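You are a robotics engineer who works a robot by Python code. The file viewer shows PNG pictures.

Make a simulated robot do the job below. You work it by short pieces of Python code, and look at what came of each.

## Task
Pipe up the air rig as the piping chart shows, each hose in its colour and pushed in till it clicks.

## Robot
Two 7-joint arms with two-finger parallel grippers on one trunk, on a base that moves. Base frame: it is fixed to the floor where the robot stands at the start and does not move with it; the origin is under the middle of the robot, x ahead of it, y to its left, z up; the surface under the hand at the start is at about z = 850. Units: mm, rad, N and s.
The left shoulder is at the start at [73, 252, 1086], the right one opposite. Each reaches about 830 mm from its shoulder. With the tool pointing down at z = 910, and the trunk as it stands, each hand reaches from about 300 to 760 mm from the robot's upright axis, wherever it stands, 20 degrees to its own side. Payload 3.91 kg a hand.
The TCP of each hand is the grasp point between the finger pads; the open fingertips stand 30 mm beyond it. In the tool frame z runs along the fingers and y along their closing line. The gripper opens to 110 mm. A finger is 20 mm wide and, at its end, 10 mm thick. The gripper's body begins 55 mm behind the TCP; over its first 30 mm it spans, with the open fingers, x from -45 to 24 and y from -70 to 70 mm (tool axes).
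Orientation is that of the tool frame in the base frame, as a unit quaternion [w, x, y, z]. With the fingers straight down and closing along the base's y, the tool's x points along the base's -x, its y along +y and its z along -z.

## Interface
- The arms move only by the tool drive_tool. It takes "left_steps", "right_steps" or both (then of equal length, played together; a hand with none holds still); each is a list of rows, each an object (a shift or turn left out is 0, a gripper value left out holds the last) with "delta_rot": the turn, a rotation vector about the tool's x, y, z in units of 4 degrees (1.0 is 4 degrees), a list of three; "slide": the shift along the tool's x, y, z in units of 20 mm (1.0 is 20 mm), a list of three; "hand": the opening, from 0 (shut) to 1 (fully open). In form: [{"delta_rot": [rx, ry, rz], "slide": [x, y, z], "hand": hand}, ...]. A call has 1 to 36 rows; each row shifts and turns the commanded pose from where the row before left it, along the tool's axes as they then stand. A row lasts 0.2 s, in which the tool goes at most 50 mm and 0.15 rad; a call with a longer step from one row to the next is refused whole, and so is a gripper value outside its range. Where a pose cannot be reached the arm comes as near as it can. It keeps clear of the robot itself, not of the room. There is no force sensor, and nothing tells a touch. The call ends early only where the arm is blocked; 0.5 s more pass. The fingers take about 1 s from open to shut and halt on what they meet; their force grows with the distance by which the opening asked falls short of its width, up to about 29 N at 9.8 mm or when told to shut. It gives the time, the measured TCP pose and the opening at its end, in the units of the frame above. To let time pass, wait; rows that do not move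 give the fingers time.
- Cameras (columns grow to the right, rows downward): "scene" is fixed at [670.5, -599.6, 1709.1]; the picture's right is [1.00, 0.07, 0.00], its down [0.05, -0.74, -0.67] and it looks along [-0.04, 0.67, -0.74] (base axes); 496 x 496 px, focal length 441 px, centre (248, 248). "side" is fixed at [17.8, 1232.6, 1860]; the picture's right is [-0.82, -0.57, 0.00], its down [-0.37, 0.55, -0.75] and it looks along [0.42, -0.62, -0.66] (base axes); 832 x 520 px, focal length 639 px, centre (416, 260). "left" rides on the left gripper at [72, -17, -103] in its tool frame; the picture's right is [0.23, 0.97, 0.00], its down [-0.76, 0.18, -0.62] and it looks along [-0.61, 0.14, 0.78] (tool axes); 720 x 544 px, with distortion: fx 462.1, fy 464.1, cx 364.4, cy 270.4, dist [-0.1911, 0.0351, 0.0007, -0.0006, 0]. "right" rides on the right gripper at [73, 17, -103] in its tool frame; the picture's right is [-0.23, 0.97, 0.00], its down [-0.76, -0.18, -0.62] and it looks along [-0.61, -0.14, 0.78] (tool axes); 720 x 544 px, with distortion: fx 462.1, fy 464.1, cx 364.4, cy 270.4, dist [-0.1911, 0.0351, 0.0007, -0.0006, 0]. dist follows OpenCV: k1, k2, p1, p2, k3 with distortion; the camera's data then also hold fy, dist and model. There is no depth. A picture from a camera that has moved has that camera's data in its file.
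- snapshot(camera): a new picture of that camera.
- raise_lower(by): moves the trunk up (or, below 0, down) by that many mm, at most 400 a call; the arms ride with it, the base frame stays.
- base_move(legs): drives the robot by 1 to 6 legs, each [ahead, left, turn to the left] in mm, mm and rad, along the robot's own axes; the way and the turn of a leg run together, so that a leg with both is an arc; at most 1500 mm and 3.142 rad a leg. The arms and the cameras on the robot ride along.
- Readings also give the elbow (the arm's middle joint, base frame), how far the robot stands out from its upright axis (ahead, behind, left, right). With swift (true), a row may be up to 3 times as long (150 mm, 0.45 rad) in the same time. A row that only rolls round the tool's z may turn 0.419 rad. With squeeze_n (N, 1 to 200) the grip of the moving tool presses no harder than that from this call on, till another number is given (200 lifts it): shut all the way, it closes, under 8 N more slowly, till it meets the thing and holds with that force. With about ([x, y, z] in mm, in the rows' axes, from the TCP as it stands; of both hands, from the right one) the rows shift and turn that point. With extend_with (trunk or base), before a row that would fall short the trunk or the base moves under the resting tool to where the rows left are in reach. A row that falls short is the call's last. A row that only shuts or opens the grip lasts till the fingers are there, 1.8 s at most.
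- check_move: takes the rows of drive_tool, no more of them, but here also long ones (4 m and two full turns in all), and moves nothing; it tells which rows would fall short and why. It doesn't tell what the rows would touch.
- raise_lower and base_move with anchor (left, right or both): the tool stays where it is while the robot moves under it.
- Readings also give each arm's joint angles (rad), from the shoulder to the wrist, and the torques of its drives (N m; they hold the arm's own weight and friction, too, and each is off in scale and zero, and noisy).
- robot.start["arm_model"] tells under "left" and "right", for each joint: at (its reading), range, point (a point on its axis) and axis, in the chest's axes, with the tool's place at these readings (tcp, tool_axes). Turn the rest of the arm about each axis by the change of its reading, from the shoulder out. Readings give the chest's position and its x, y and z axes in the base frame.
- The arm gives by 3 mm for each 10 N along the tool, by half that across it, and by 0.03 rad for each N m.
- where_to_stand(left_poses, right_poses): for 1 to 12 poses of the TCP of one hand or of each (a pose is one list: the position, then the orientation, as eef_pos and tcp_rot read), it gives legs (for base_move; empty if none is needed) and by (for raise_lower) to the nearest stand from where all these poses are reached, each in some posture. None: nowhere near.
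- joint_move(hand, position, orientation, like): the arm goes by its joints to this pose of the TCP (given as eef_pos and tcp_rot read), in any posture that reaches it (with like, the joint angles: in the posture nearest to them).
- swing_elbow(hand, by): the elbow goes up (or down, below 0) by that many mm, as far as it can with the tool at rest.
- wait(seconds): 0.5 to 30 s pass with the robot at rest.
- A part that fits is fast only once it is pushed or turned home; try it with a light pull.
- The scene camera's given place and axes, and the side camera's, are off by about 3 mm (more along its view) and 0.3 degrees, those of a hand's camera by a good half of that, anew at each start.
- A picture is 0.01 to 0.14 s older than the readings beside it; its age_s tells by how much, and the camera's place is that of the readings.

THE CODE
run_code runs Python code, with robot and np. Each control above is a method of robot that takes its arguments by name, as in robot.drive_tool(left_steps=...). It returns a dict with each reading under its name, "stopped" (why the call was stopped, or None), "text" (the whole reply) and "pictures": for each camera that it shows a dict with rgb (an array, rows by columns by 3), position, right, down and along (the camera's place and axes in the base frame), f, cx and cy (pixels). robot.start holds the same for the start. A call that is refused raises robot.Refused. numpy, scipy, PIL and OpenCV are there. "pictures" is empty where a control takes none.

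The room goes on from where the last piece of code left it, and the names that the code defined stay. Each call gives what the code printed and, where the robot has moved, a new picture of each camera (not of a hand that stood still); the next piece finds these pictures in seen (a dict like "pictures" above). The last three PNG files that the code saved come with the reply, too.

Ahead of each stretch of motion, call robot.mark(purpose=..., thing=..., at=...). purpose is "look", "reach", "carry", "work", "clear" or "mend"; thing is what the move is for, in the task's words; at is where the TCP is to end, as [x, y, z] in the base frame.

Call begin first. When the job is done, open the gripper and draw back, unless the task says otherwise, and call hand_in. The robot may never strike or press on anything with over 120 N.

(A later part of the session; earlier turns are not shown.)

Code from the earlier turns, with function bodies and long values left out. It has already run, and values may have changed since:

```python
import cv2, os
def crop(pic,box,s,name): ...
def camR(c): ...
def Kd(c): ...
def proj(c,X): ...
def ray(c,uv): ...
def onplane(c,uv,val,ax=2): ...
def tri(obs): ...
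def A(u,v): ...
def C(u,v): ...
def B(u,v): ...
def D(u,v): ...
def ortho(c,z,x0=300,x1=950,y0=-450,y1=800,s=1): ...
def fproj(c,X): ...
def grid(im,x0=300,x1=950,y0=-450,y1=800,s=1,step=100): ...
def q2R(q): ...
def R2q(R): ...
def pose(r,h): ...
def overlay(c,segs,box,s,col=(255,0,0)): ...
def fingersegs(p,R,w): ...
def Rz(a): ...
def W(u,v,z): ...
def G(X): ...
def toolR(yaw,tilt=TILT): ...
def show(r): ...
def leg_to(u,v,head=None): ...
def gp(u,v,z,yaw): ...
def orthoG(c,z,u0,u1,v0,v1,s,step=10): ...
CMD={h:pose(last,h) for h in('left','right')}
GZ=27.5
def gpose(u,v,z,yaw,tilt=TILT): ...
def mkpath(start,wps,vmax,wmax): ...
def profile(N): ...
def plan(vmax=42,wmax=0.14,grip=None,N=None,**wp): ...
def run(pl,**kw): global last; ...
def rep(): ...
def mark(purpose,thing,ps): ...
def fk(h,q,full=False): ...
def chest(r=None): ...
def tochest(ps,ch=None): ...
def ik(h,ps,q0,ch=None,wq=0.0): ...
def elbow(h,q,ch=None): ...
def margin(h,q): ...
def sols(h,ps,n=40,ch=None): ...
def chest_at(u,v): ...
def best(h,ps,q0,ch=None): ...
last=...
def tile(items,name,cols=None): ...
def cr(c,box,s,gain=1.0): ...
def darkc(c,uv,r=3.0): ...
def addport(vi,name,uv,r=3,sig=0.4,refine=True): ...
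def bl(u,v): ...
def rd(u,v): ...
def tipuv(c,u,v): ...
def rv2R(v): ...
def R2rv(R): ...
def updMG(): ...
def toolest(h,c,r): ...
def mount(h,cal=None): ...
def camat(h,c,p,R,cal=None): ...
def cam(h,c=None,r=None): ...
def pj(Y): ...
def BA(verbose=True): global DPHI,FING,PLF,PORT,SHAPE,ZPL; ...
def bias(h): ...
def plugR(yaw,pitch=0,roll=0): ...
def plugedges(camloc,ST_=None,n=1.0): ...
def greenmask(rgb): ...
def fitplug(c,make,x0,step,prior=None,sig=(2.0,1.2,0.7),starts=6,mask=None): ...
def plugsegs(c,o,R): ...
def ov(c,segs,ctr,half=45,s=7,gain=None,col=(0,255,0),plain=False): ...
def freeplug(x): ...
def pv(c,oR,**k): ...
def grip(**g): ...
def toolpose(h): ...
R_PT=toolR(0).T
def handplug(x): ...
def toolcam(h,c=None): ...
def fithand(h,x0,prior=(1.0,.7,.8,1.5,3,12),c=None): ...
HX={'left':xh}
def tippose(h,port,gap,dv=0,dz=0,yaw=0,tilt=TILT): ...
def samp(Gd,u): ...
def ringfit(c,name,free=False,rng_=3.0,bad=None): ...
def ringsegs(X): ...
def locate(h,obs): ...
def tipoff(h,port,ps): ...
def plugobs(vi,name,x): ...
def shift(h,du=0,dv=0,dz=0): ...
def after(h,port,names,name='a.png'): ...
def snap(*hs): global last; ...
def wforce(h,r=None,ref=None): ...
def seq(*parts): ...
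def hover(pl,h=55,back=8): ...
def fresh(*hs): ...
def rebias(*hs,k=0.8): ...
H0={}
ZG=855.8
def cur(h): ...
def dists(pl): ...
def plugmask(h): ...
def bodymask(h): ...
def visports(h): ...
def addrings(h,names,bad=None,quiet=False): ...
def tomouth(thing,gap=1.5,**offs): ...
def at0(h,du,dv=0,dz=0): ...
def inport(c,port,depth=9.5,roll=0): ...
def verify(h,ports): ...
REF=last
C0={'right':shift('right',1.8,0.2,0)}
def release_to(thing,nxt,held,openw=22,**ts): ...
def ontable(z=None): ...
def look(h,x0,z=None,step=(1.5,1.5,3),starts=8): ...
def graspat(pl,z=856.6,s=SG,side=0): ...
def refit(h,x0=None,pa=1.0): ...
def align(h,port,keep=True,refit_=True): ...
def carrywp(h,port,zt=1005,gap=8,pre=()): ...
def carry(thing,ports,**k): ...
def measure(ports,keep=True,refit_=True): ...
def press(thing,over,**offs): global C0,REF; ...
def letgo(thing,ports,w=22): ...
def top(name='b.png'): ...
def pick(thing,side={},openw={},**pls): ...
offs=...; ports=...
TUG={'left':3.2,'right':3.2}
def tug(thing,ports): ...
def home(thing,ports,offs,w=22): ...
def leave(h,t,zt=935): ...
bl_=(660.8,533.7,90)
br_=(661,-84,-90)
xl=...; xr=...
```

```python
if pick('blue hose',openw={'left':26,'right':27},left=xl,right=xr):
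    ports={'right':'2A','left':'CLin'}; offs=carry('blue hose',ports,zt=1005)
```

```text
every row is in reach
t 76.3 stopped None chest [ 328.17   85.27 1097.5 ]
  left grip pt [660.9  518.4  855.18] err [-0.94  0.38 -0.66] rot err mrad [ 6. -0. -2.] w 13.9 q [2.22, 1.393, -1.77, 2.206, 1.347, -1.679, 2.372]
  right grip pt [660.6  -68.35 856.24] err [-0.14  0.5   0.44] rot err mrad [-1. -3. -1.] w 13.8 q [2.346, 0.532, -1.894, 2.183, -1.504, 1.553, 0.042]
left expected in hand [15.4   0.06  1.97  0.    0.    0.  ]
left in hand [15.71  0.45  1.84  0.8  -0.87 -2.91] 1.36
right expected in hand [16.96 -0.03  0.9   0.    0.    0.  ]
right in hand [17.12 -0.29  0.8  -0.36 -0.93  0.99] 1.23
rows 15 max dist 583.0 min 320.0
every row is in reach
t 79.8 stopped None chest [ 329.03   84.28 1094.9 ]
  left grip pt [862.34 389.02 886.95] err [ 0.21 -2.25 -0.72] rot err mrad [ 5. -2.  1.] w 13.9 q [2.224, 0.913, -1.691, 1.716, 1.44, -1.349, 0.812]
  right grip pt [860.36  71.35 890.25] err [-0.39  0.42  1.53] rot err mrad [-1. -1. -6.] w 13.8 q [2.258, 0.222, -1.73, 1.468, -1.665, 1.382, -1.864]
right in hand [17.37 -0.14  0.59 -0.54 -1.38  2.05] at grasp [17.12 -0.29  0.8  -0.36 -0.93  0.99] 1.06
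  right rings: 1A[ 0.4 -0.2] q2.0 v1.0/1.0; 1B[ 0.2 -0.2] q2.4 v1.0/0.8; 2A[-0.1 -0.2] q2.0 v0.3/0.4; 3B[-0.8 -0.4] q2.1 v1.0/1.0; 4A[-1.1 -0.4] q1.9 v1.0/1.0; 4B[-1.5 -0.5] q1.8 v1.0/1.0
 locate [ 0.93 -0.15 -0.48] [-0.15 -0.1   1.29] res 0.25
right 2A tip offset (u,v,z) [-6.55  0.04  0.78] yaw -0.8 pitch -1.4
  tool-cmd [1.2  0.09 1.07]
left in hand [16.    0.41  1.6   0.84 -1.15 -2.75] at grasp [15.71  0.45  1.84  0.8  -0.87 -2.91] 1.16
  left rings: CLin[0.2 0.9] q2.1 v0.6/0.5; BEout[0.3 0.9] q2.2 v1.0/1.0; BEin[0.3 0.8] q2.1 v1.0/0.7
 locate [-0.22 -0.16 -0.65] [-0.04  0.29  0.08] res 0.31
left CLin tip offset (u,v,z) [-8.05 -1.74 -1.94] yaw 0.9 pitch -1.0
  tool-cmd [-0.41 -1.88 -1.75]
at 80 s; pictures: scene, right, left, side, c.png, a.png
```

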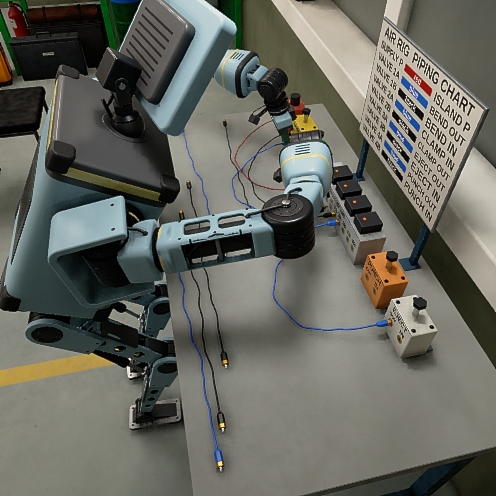

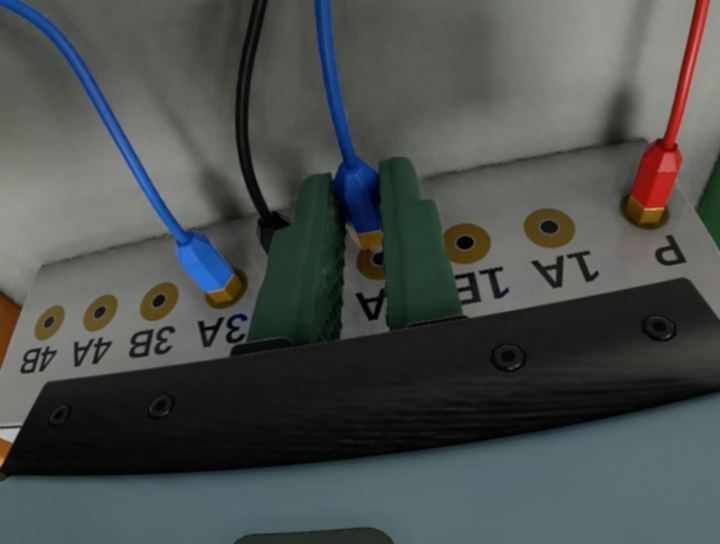

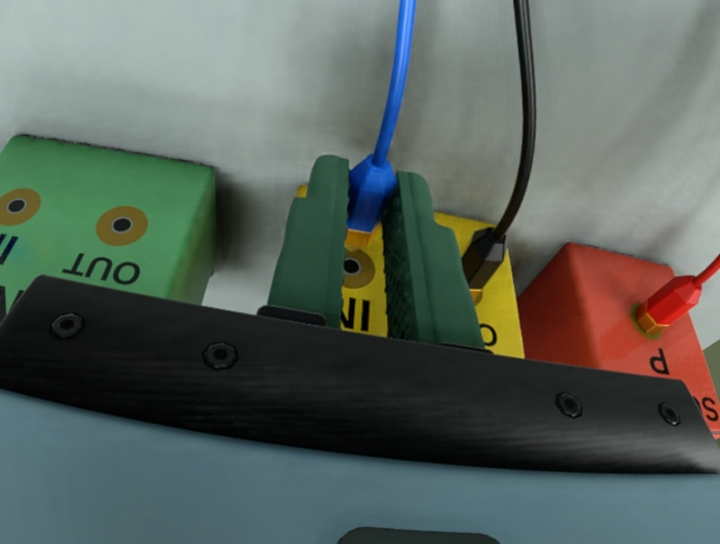

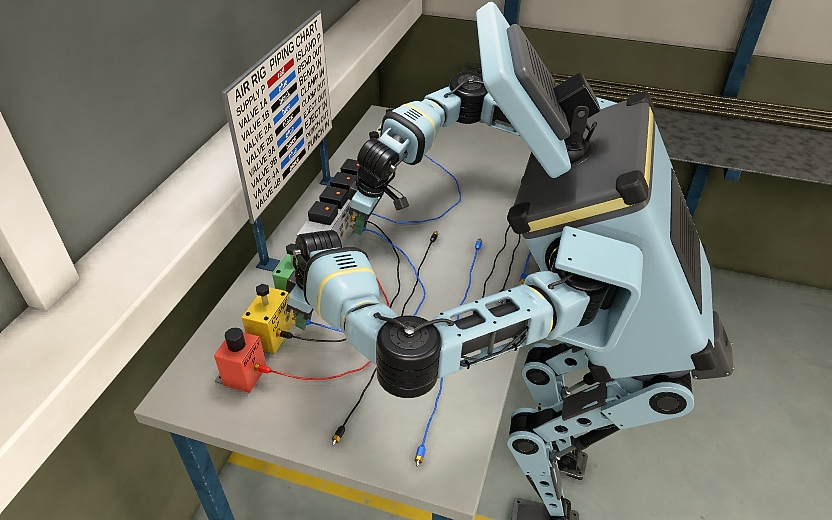

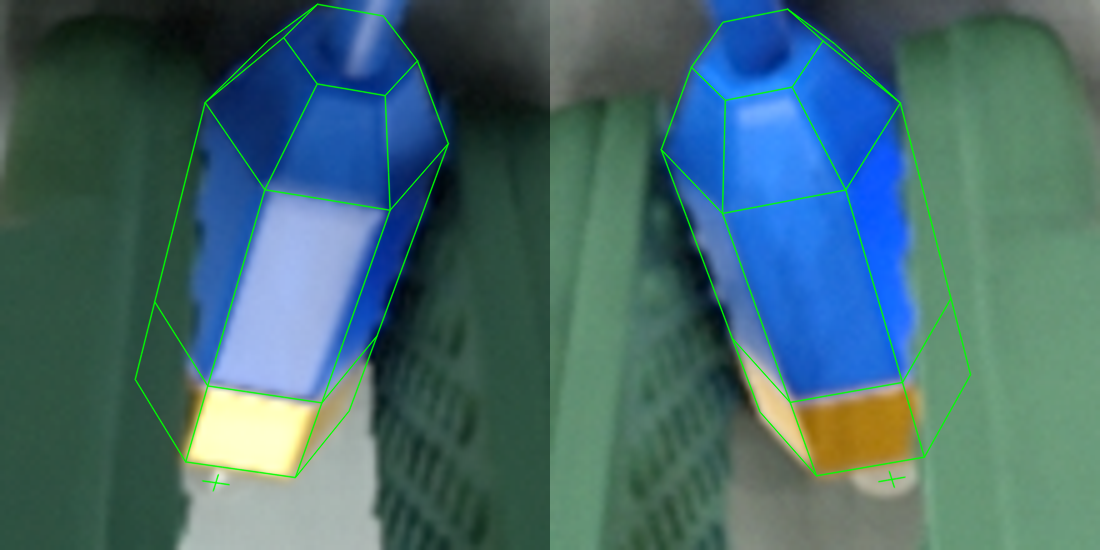

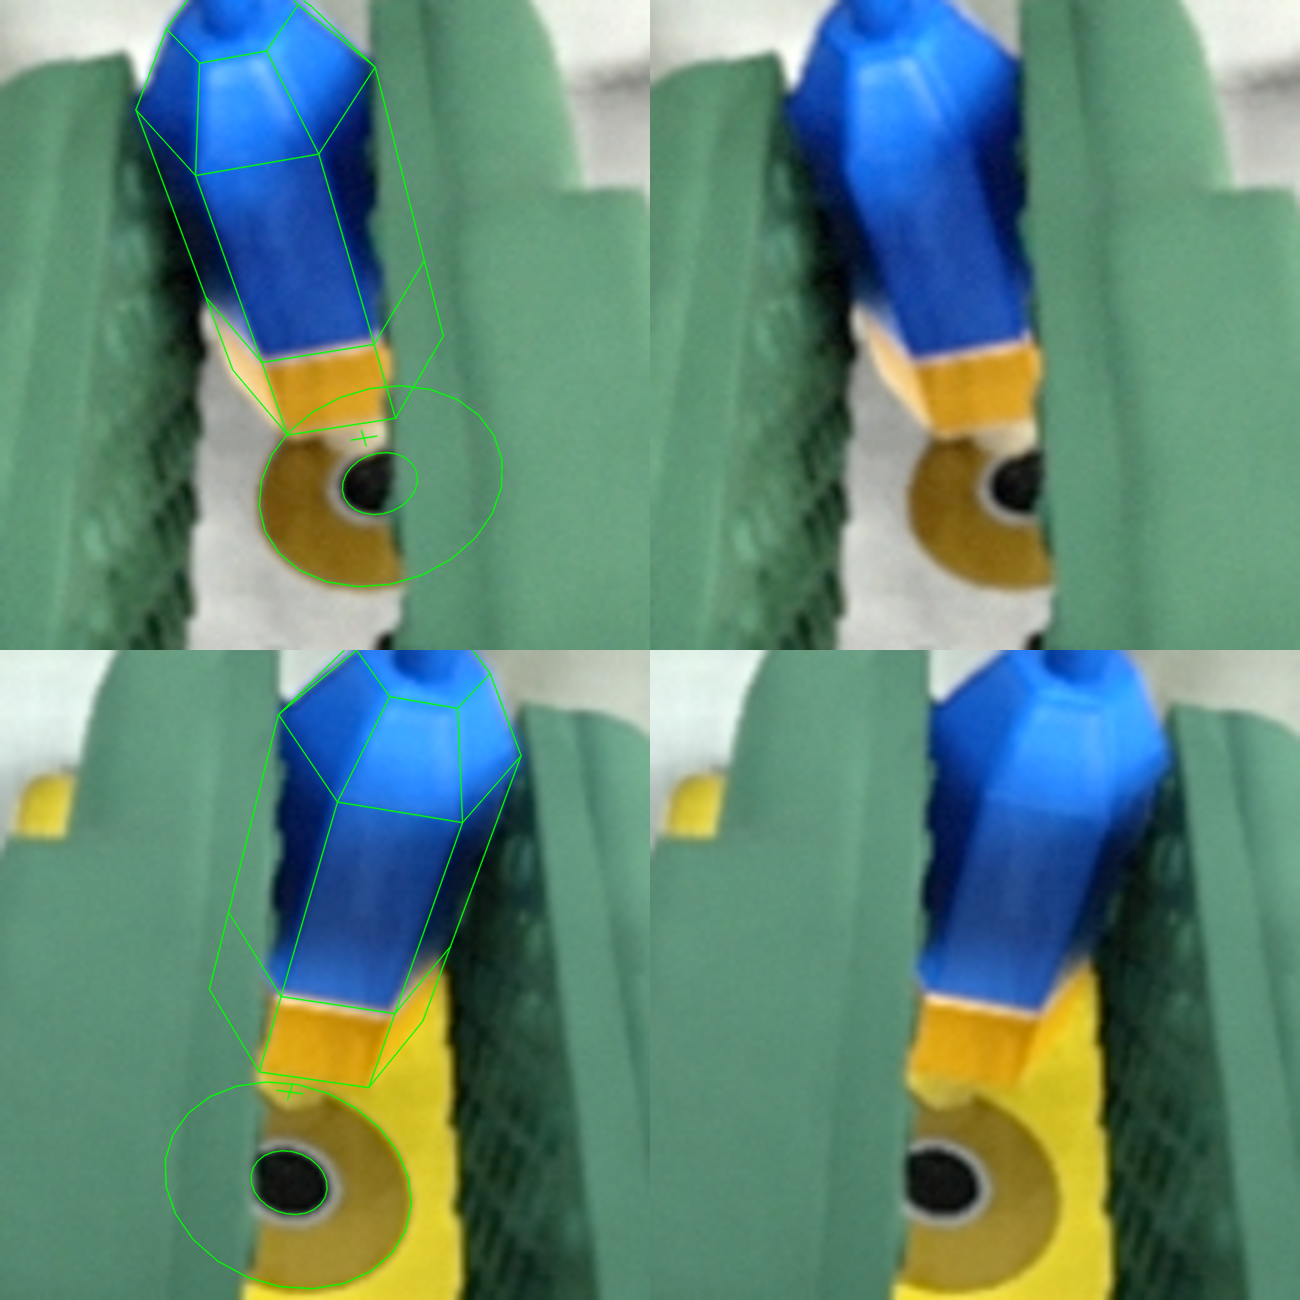

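```python
ok=home('blue hose',ports,offs,w=21)
if ok:
    obs=addrings('right',visports('right'),bodymask('right'),quiet=True); c=camat('right',seen['right'],*locate('right',obs))
    tile(list(inport(c,'3A'))+list(inport(c,'P',roll=10)),'c.png',2)
```

```text
t 81.8 stopped None chest [ 324.37   84.72 1094.1 ]
  left grip pt [880.14 392.33 888.19] err [-9.82 -0.99 -0.67] rot err mrad [ 0. 21. -5.] w 13.9 q [2.21, 0.853, -1.676, 1.585, 1.477, -1.361, 0.728]
  right grip pt [879.06  71.27 889.11] err [-8.1   0.63  1.91] rot err mrad [-0. 19. -1.] w 13.8 q [2.239, 0.187, -1.724, 1.347, -1.642, 1.382, -1.957]
force {'right': 16.5, 'left': 23.1}
right in hand [17.58 -0.25  0.89 -0.58  0.21  1.24] at grasp [17.12 -0.29  0.8  -0.36 -0.93  0.99] 1.07
  right rings: 1A[-0.1  1. ] q2.1 v1.0/1.0; 1B[-0.   0.9] q2.4 v1.0/0.8; 2A[0.5 1.6] q1.0 v0.0/0.2 SKIP; 3B[0.1 0.6] q2.1 v1.0/1.0; 4A[0.1 0.6] q1.8 v1.0/1.0; 4B[0.1 0.5] q1.7 v1.0/1.0
 locate [-0.21  0.   -0.6 ] [-0.79 -0.05  1.01] res 0.17
right 2A tip offset (u,v,z) [10.43 -0.16 -0.63] yaw -0.5 pitch -0.8
  tool-cmd [-8.51  0.22  1.1 ]
left in hand [16.06  0.38  1.59  0.85 -1.41 -4.01] at grasp [15.71  0.45  1.84  0.8  -0.87 -2.91] 1.14
  left rings: CLin[-0.1  0.4] q1.1 v0.0/0.3 SKIP; BEout[ 0.1 -0.4] q2.2 v1.0/1.0
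 locate [ 0.11 -0.2   0.24] [-0.2  -0.14  0.04] res 0.1
left CLin tip offset (u,v,z) [10.1   0.42 -0.59] yaw 0.5 pitch -2.6
  tool-cmd [-10.17  -1.55  -0.91]
t 82.6 stopped None chest [ 329.06   83.65 1094.2 ]
  left grip pt [878.83 390.42 888.58] err [ 1.63 -2.89 -0.47] rot err mrad [ 1. -6. -6.] w 13.9 q [2.21, 0.881, -1.67, 1.635, 1.449, -1.347, 0.757]
  right grip pt [879.06  71.2  888.75] err [2.83 0.48 1.41] rot err mrad [ 3. -2. -2.] w 13.8 q [2.246, 0.204, -1.724, 1.396, -1.665, 1.372, -1.918]
force {'right': -0.9, 'left': -5.1}
  right rings: 1A[0.4 1.3] q2.0 v1.0/1.0; 1B[0.4 1.2] q2.4 v1.0/0.8; 2A[0.8 2.1] q1.0 v0.0/0.2 SKIP; 3B[0.2 1.2] q2.1 v1.0/1.0; 4A[0.2 1.2] q1.8 v1.0/1.0; 4B[0.1 1.1] q1.7 v1.0/1.0
 locate [ 0.07 -0.38 -1.28] [0.   0.28 0.62] res 0.22
right 2A tip offset (u,v,z) [10.33 -0.17 -0.49] yaw -0.6 pitch 0.3
  tool-cmd [2.34 0.12 0.52]
  left rings: CLin[-1.1  1.4] q1.1 v0.0/0.3 SKIP; BEout[-1.2  0.7] q2.2 v1.0/1.0
 locate [ 0.05  1.12 -0.68] [0.71 0.35 0.28] res 0.38
left CLin tip offset (u,v,z) [9.67 0.61 0.1 ] yaw 0.5 pitch -1.1
  tool-cmd [ 2.19 -1.38 -1.1 ]
t 83.4 stopped None chest [ 328.28   84.19 1094.6 ]
  left grip pt [876.84 393.36 887.62] err [-0.15 -0.08 -1.37] rot err mrad [3. 2. 4.] w 20.9 q [2.211, 0.883, -1.67, 1.639, 1.452, -1.356, 0.764]
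  right grip pt [877.29  71.78 888.57] err [1.01 1.02 1.21] rot err mrad [ 5. -4. -1.] w 20.9 q [2.244, 0.206, -1.726, 1.4, -1.667, 1.37, -1.918]
 locate [ 0.   -0.35 -0.74] [-0.93 -0.1   1.01] res 0.22
2A depth,v,z,yaw,pitch,roll [ 9.92  0.09  0.01 -0.17  0.09 -0.24] 1.51
 locate [-0.42 -0.56 -0.12] [-0.07  0.11 -0.46] res 0.2
CLin depth,v,z,yaw,pitch,roll [10.39  0.13 -0.05 -0.13 -0.68 -0.97] 1.56
 locate [ 0.   -0.35 -0.74] [-0.93 -0.1   1.01] res 0.22
3A depth,v,z,yaw,pitch,roll [10.06 -0.25  0.02  0.37 -0.15 -3.84] 1.52
P depth,v,z,yaw,pitch,roll [ 9.8   0.14 -0.05  0.   -1.08  8.58] 1.61
at 83 s; pictures: scene, right, left, side, b.png, a.png, c.png
```

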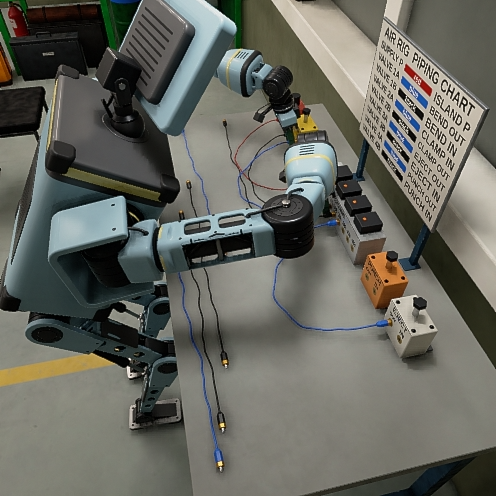

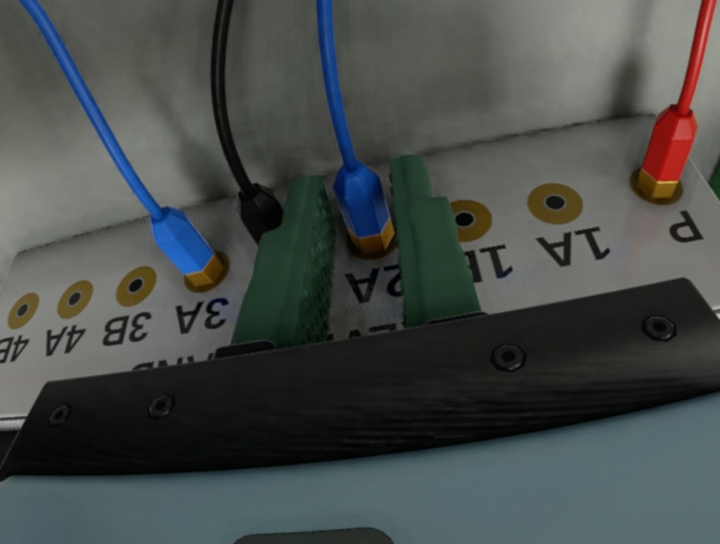

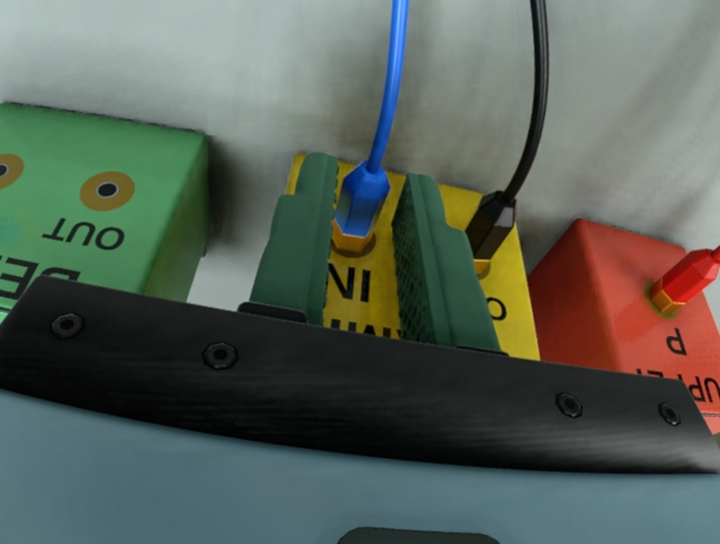

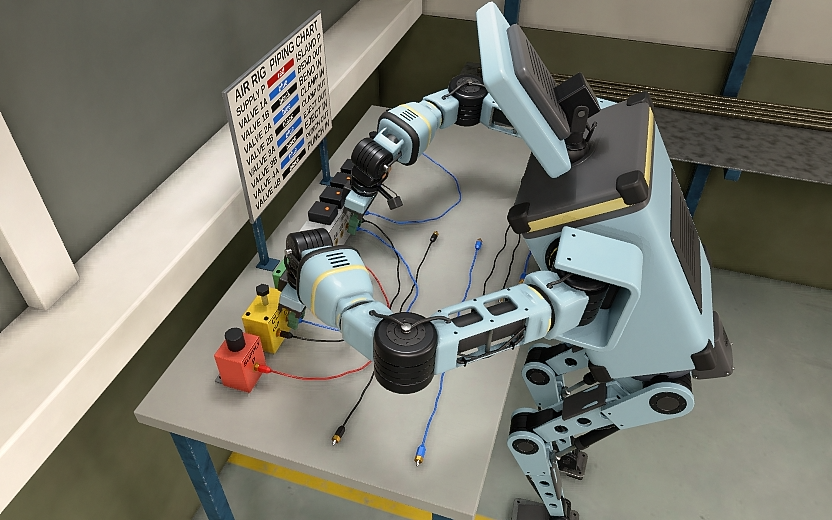

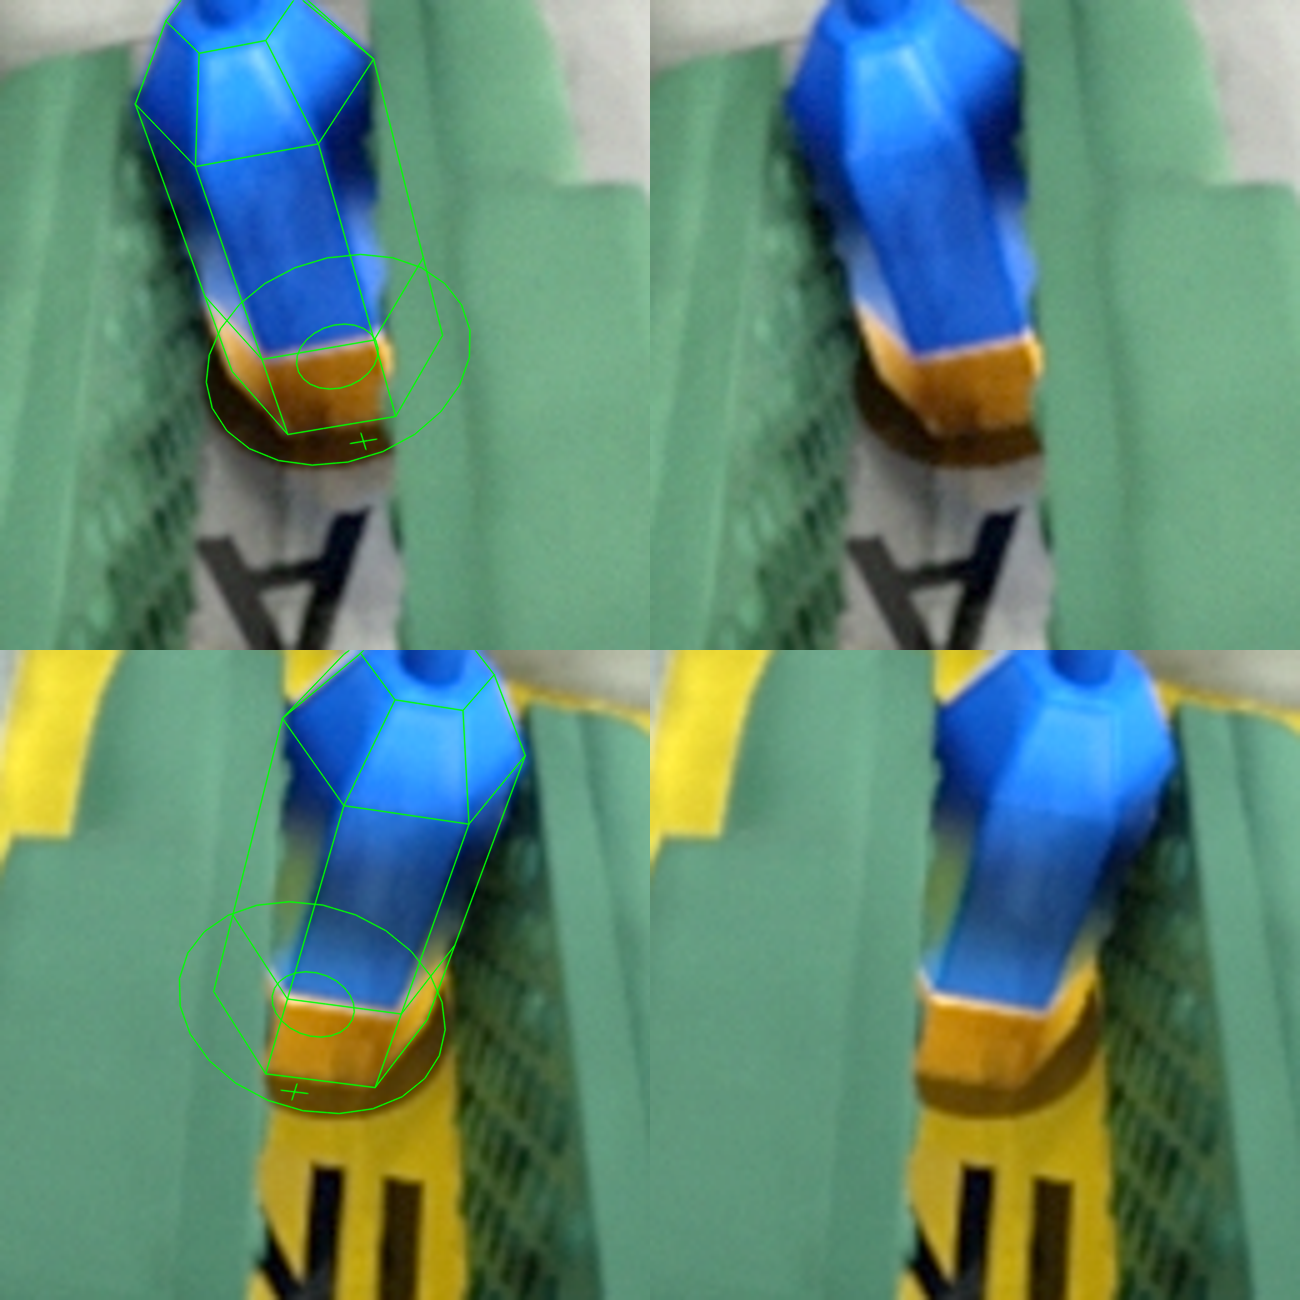

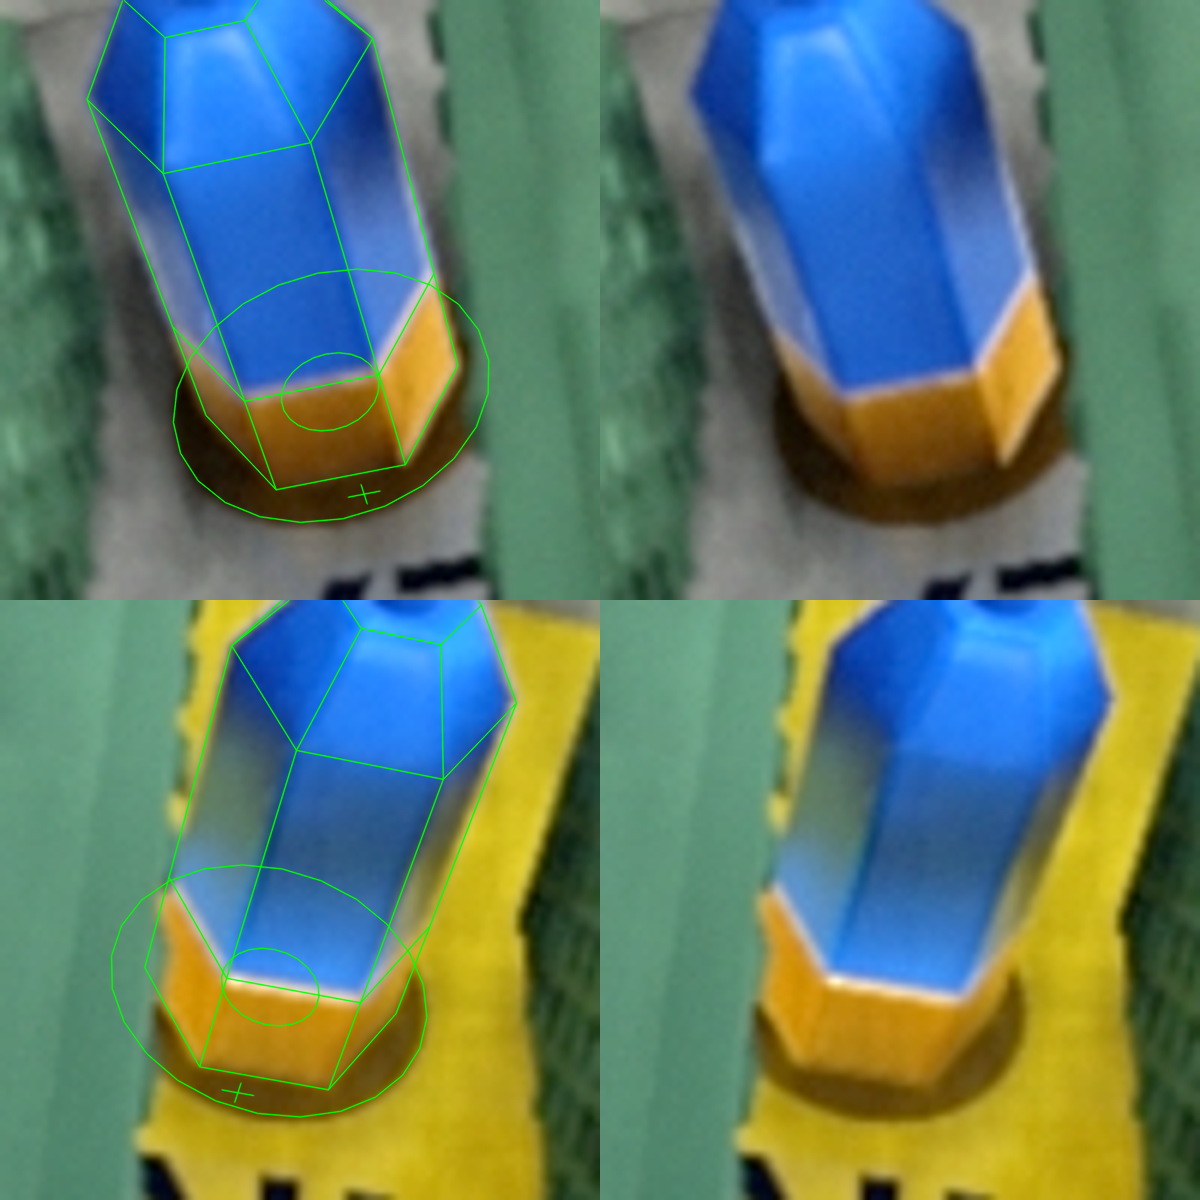

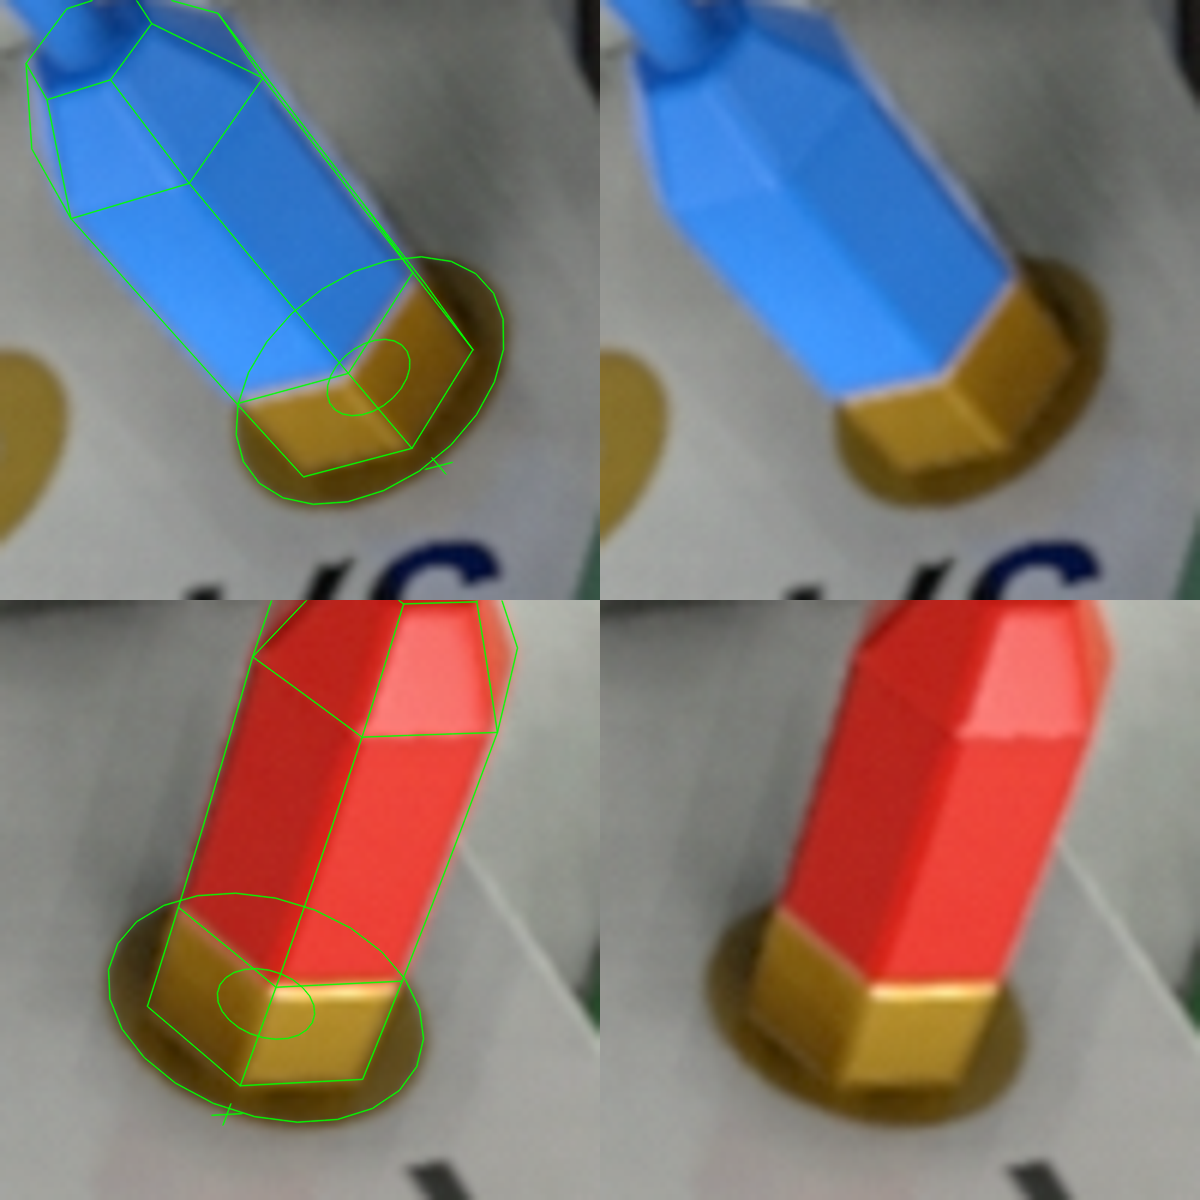

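```python
TUG={'left':3.2,'right':3.6}
bl_=(696.3,613.6,86.6); br_=(693,-4,-91)
if release_to('blue hose','black hose',[],right=hover(br_),left=hover(bl_)):
    xl,a=look('left',bl_); xr,b=look('right',br_); tile([a,b],'a.png'); top()
```

```text
every row is in reach
t 87.0 stopped None chest [ 327.81   84.02 1099.5 ]
  left grip pt [694.68 589.99 911.36] err [-0.08  0.77 -0.26] rot err mrad [3. 2. 4.] w 32.0 q [2.225, 1.436, -1.602, 1.977, 1.386, -1.763, 2.014]
  right grip pt [696.07  20.84 912.24] err [2.57 0.36 0.64] rot err mrad [-1. -4. -4.] w 32.1 q [2.353, 0.281, -1.735, 1.88, -1.367, 1.672, 0.026]
left plug [696.8  614.14  86.11  -1.78] 1.57
right plug [692.91  -6.98 -91.34   1.9 ] 1.35
at 87 s; pictures: scene, right, left, side, a.png, b.png
```

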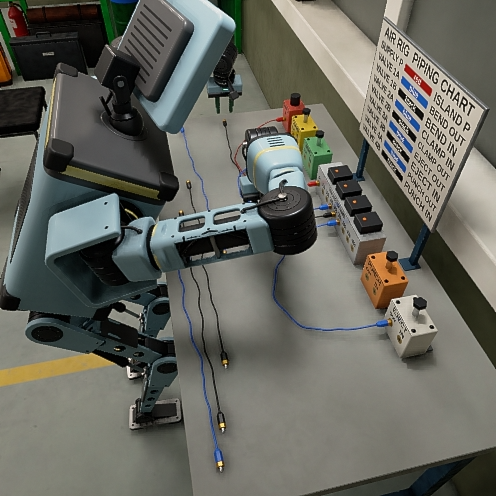

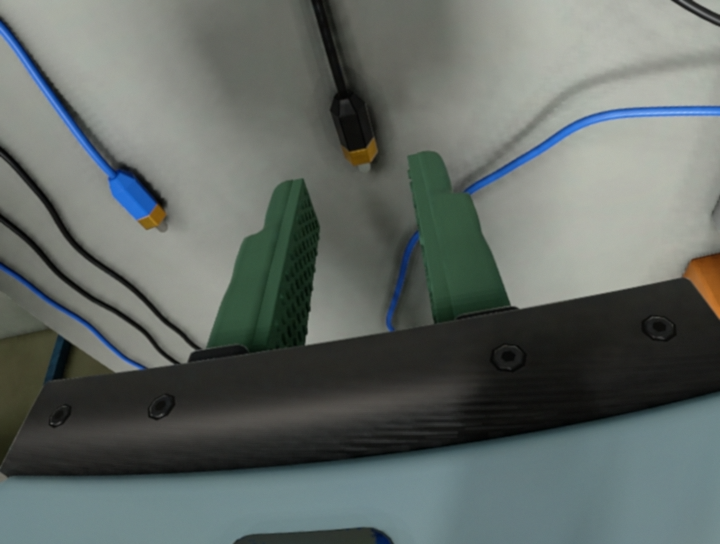

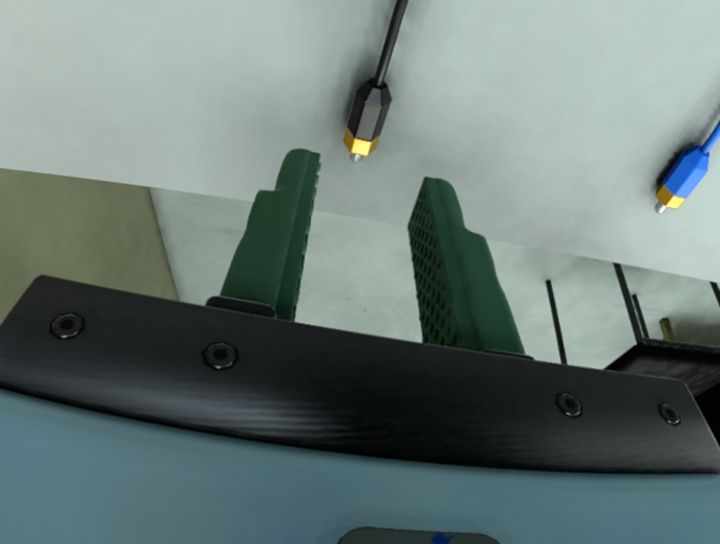

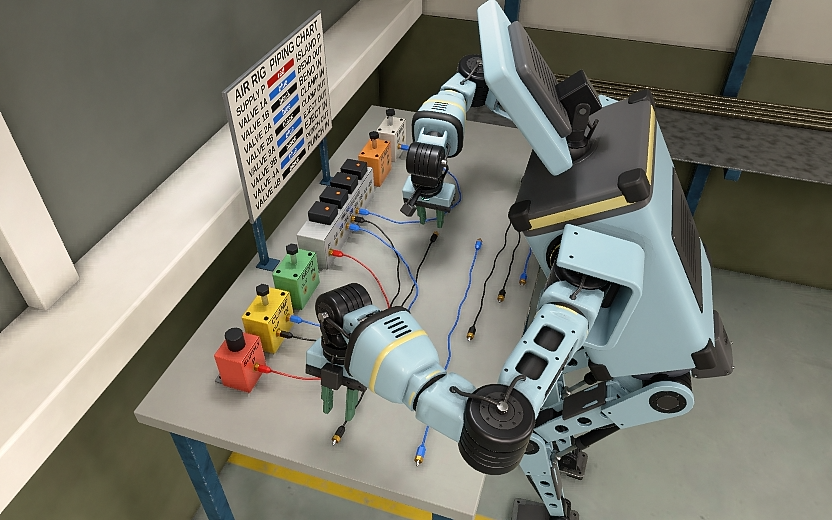

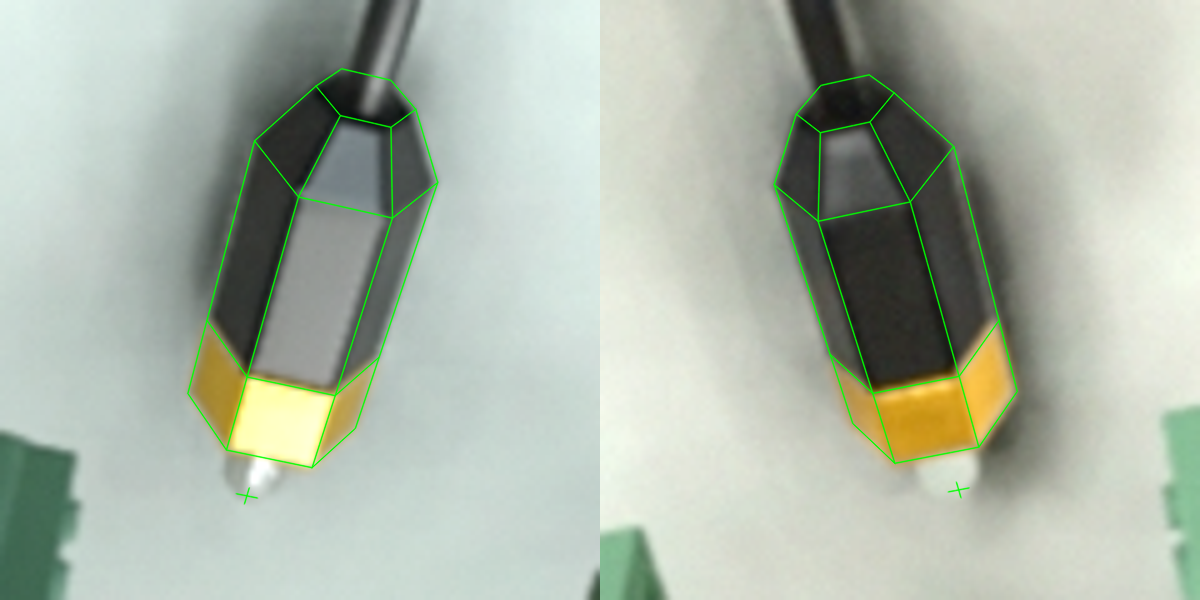

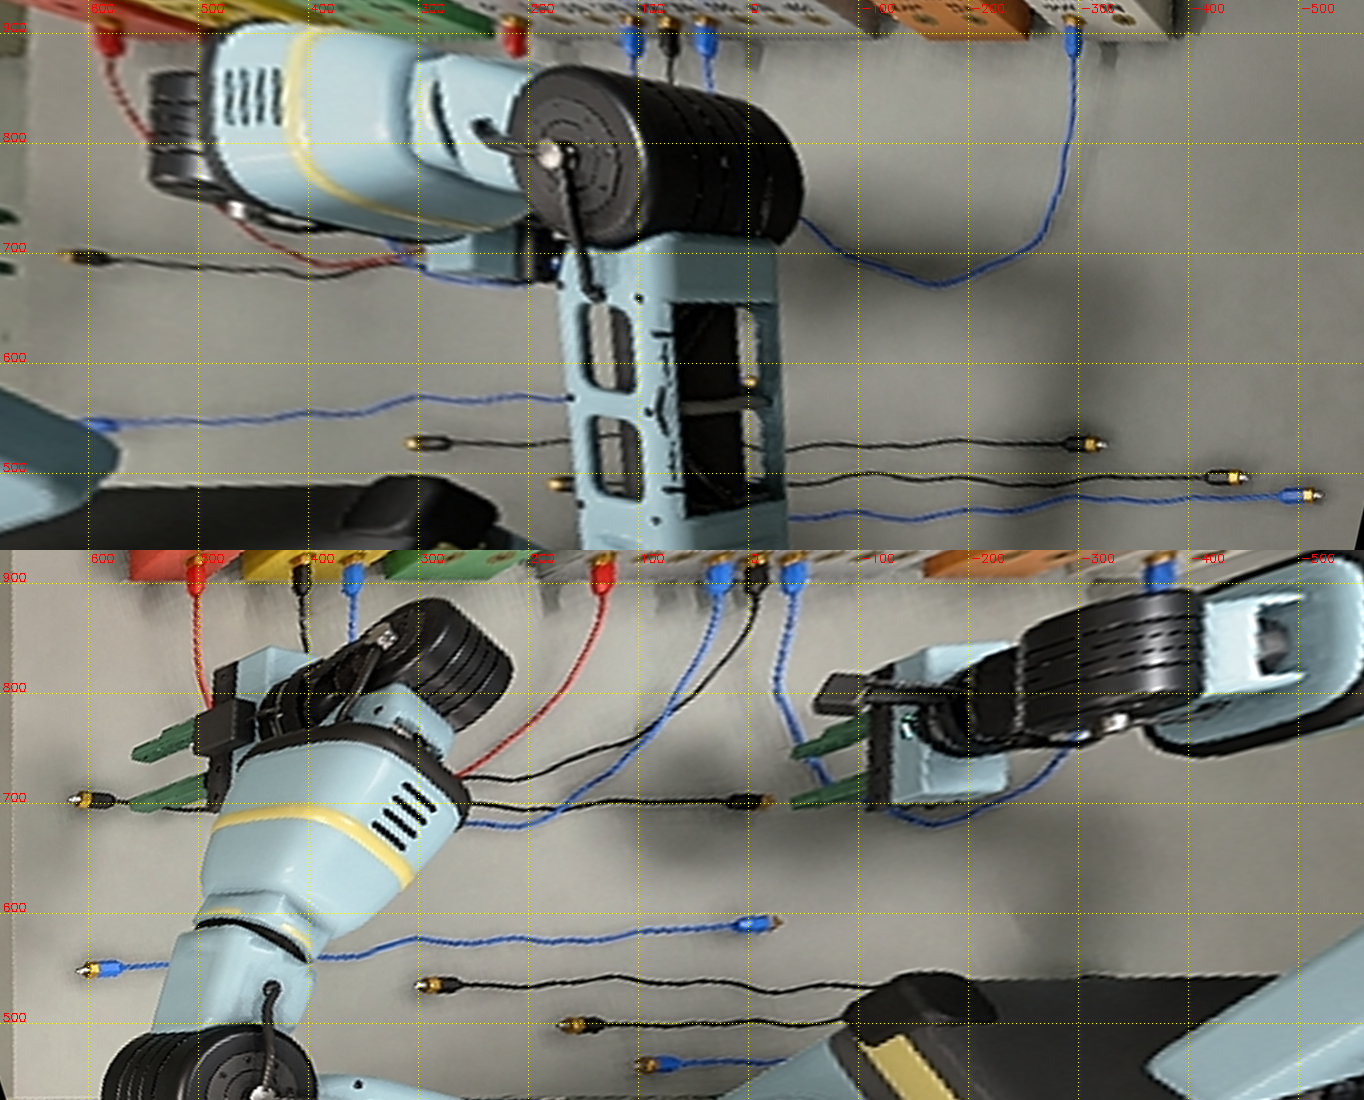

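```python
def carrywp2(h,port,back=0,zt=1000,gap=8,fs=(.2,.58)):
    a=cur(h); pv_=PORT[port][1]; dv=pv_-a[1]; inw=-1 if h=='left' else 1
    if back: wp=[gpose(a[0]-back*.45,a[1]+inw*1,a[2]+10,a[3]),gpose(a[0]-back,a[1]+inw*6,a[2]+42,a[3]*.97)]
    else: wp=[gpose(a[0]+2,a[1]+inw*6,a[2]+45,a[3]*0.94)]
    u0=a[0]-back
    return wp+[gpose(u0+(812-u0)*.45,a[1]+dv*fs[0],zt-15,a[3]*0.66),gpose(812,a[1]+dv*fs[1],zt,a[3]*0.28),gpose(838,a[1]+dv*.98,935,a[3]*.02),gpose(851,pv_,900,0),tippose(h,port,gap)]
def tryit(pl):
    d=dists(pl); print('rows',len(d),'max dist',d[:,6].max(),'min',d[:,6].min()); ck=robot.check_move(**pl[0])['text']; print(ck); return 'every row' in ck
if pick('black hose',left=xl,right=xr):
    ports={'right':'1B','left':'BEin'}
    pl=plan(vmax=44,**{h:carrywp2(h,p_,back=72) for h,p_ in ports.items()}); print(dists(pl)); tryit(pl)
    pl2=seq(dict(vmax=44,**{h:carrywp2(h,p_,back=72) for h,p_ in ports.items()}),dict(**{h:[tippose(h,p_,-20)] for h,p_ in ports.items()})); tryit(pl2)
```

```text
every row is in reach
t 89.1 stopped None chest [ 327.68   83.95 1096.6 ]
  left grip pt [696.42 597.17 856.84] err [ 0.74 -0.53  1.04] rot err mrad [ 1. -1.  4.] w 13.6 q [2.169, 1.443, -1.71, 1.963, 1.314, -1.613, 2.018]
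  right grip pt [694.35  10.46 855.75] err [ 0.98  0.99 -0.06] rot err mrad [-2. -2.  2.] w 13.8 q [2.288, 0.295, -1.834, 1.913, -1.463, 1.578, 0.044]
left expected in hand [17.46  0.64  0.65  0.    0.    0.  ]
left in hand [17.01  0.38  0.45  0.73 -0.96 -5.88] 1.02
right expected in hand [17.18 -0.83  0.76  0.    0.    0.  ]
right in hand [16.96 -0.29  0.57 -0.21 -0.91  0.9 ] 0.82
[[ 680.  597.  860.  677.   10.  860.  588.]
 [ 650.  596.  873.  648.   12.  873.  584.]
 [ 624.  590.  902.  622.   16.  901.  575.]
 [ 640.  574.  935.  640.   18.  935.  556.]
 [ 667.  558.  961.  664.   21.  959.  538.]
 [ 694.  542.  979.  689.   25.  977.  517.]
 [ 719.  521.  988.  713.   29.  986.  491.]
 [ 745.  495.  993.  738.   35.  992.  460.]
 [ 771.  466.  997.  764.   42.  996.  424.]
 [ 795.  434.  999.  788.   50.  998.  384.]
 [ 813.  400. 1000.  807.   59. 1000.  340.]
 [ 822.  360.  992.  817.   70.  997.  289.]
 [ 825.  321.  977.  824.   82.  983.  239.]
 [ 830.  285.  956.  831.   94.  960.  192.]
 [ 843.  266.  923.  842.  102.  922.  164.]
 [ 852.  262.  898.  852.  103.  898.  159.]
 [ 861.  261.  889.  861.  103.  889.  158.]]
rows 17 max dist 588.0 min 158.0
every row is in reach
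rows 18 max dist 588.0 min 158.0
every row is in reach
at 89 s; pictures: scene, right, left, side, c.png
```

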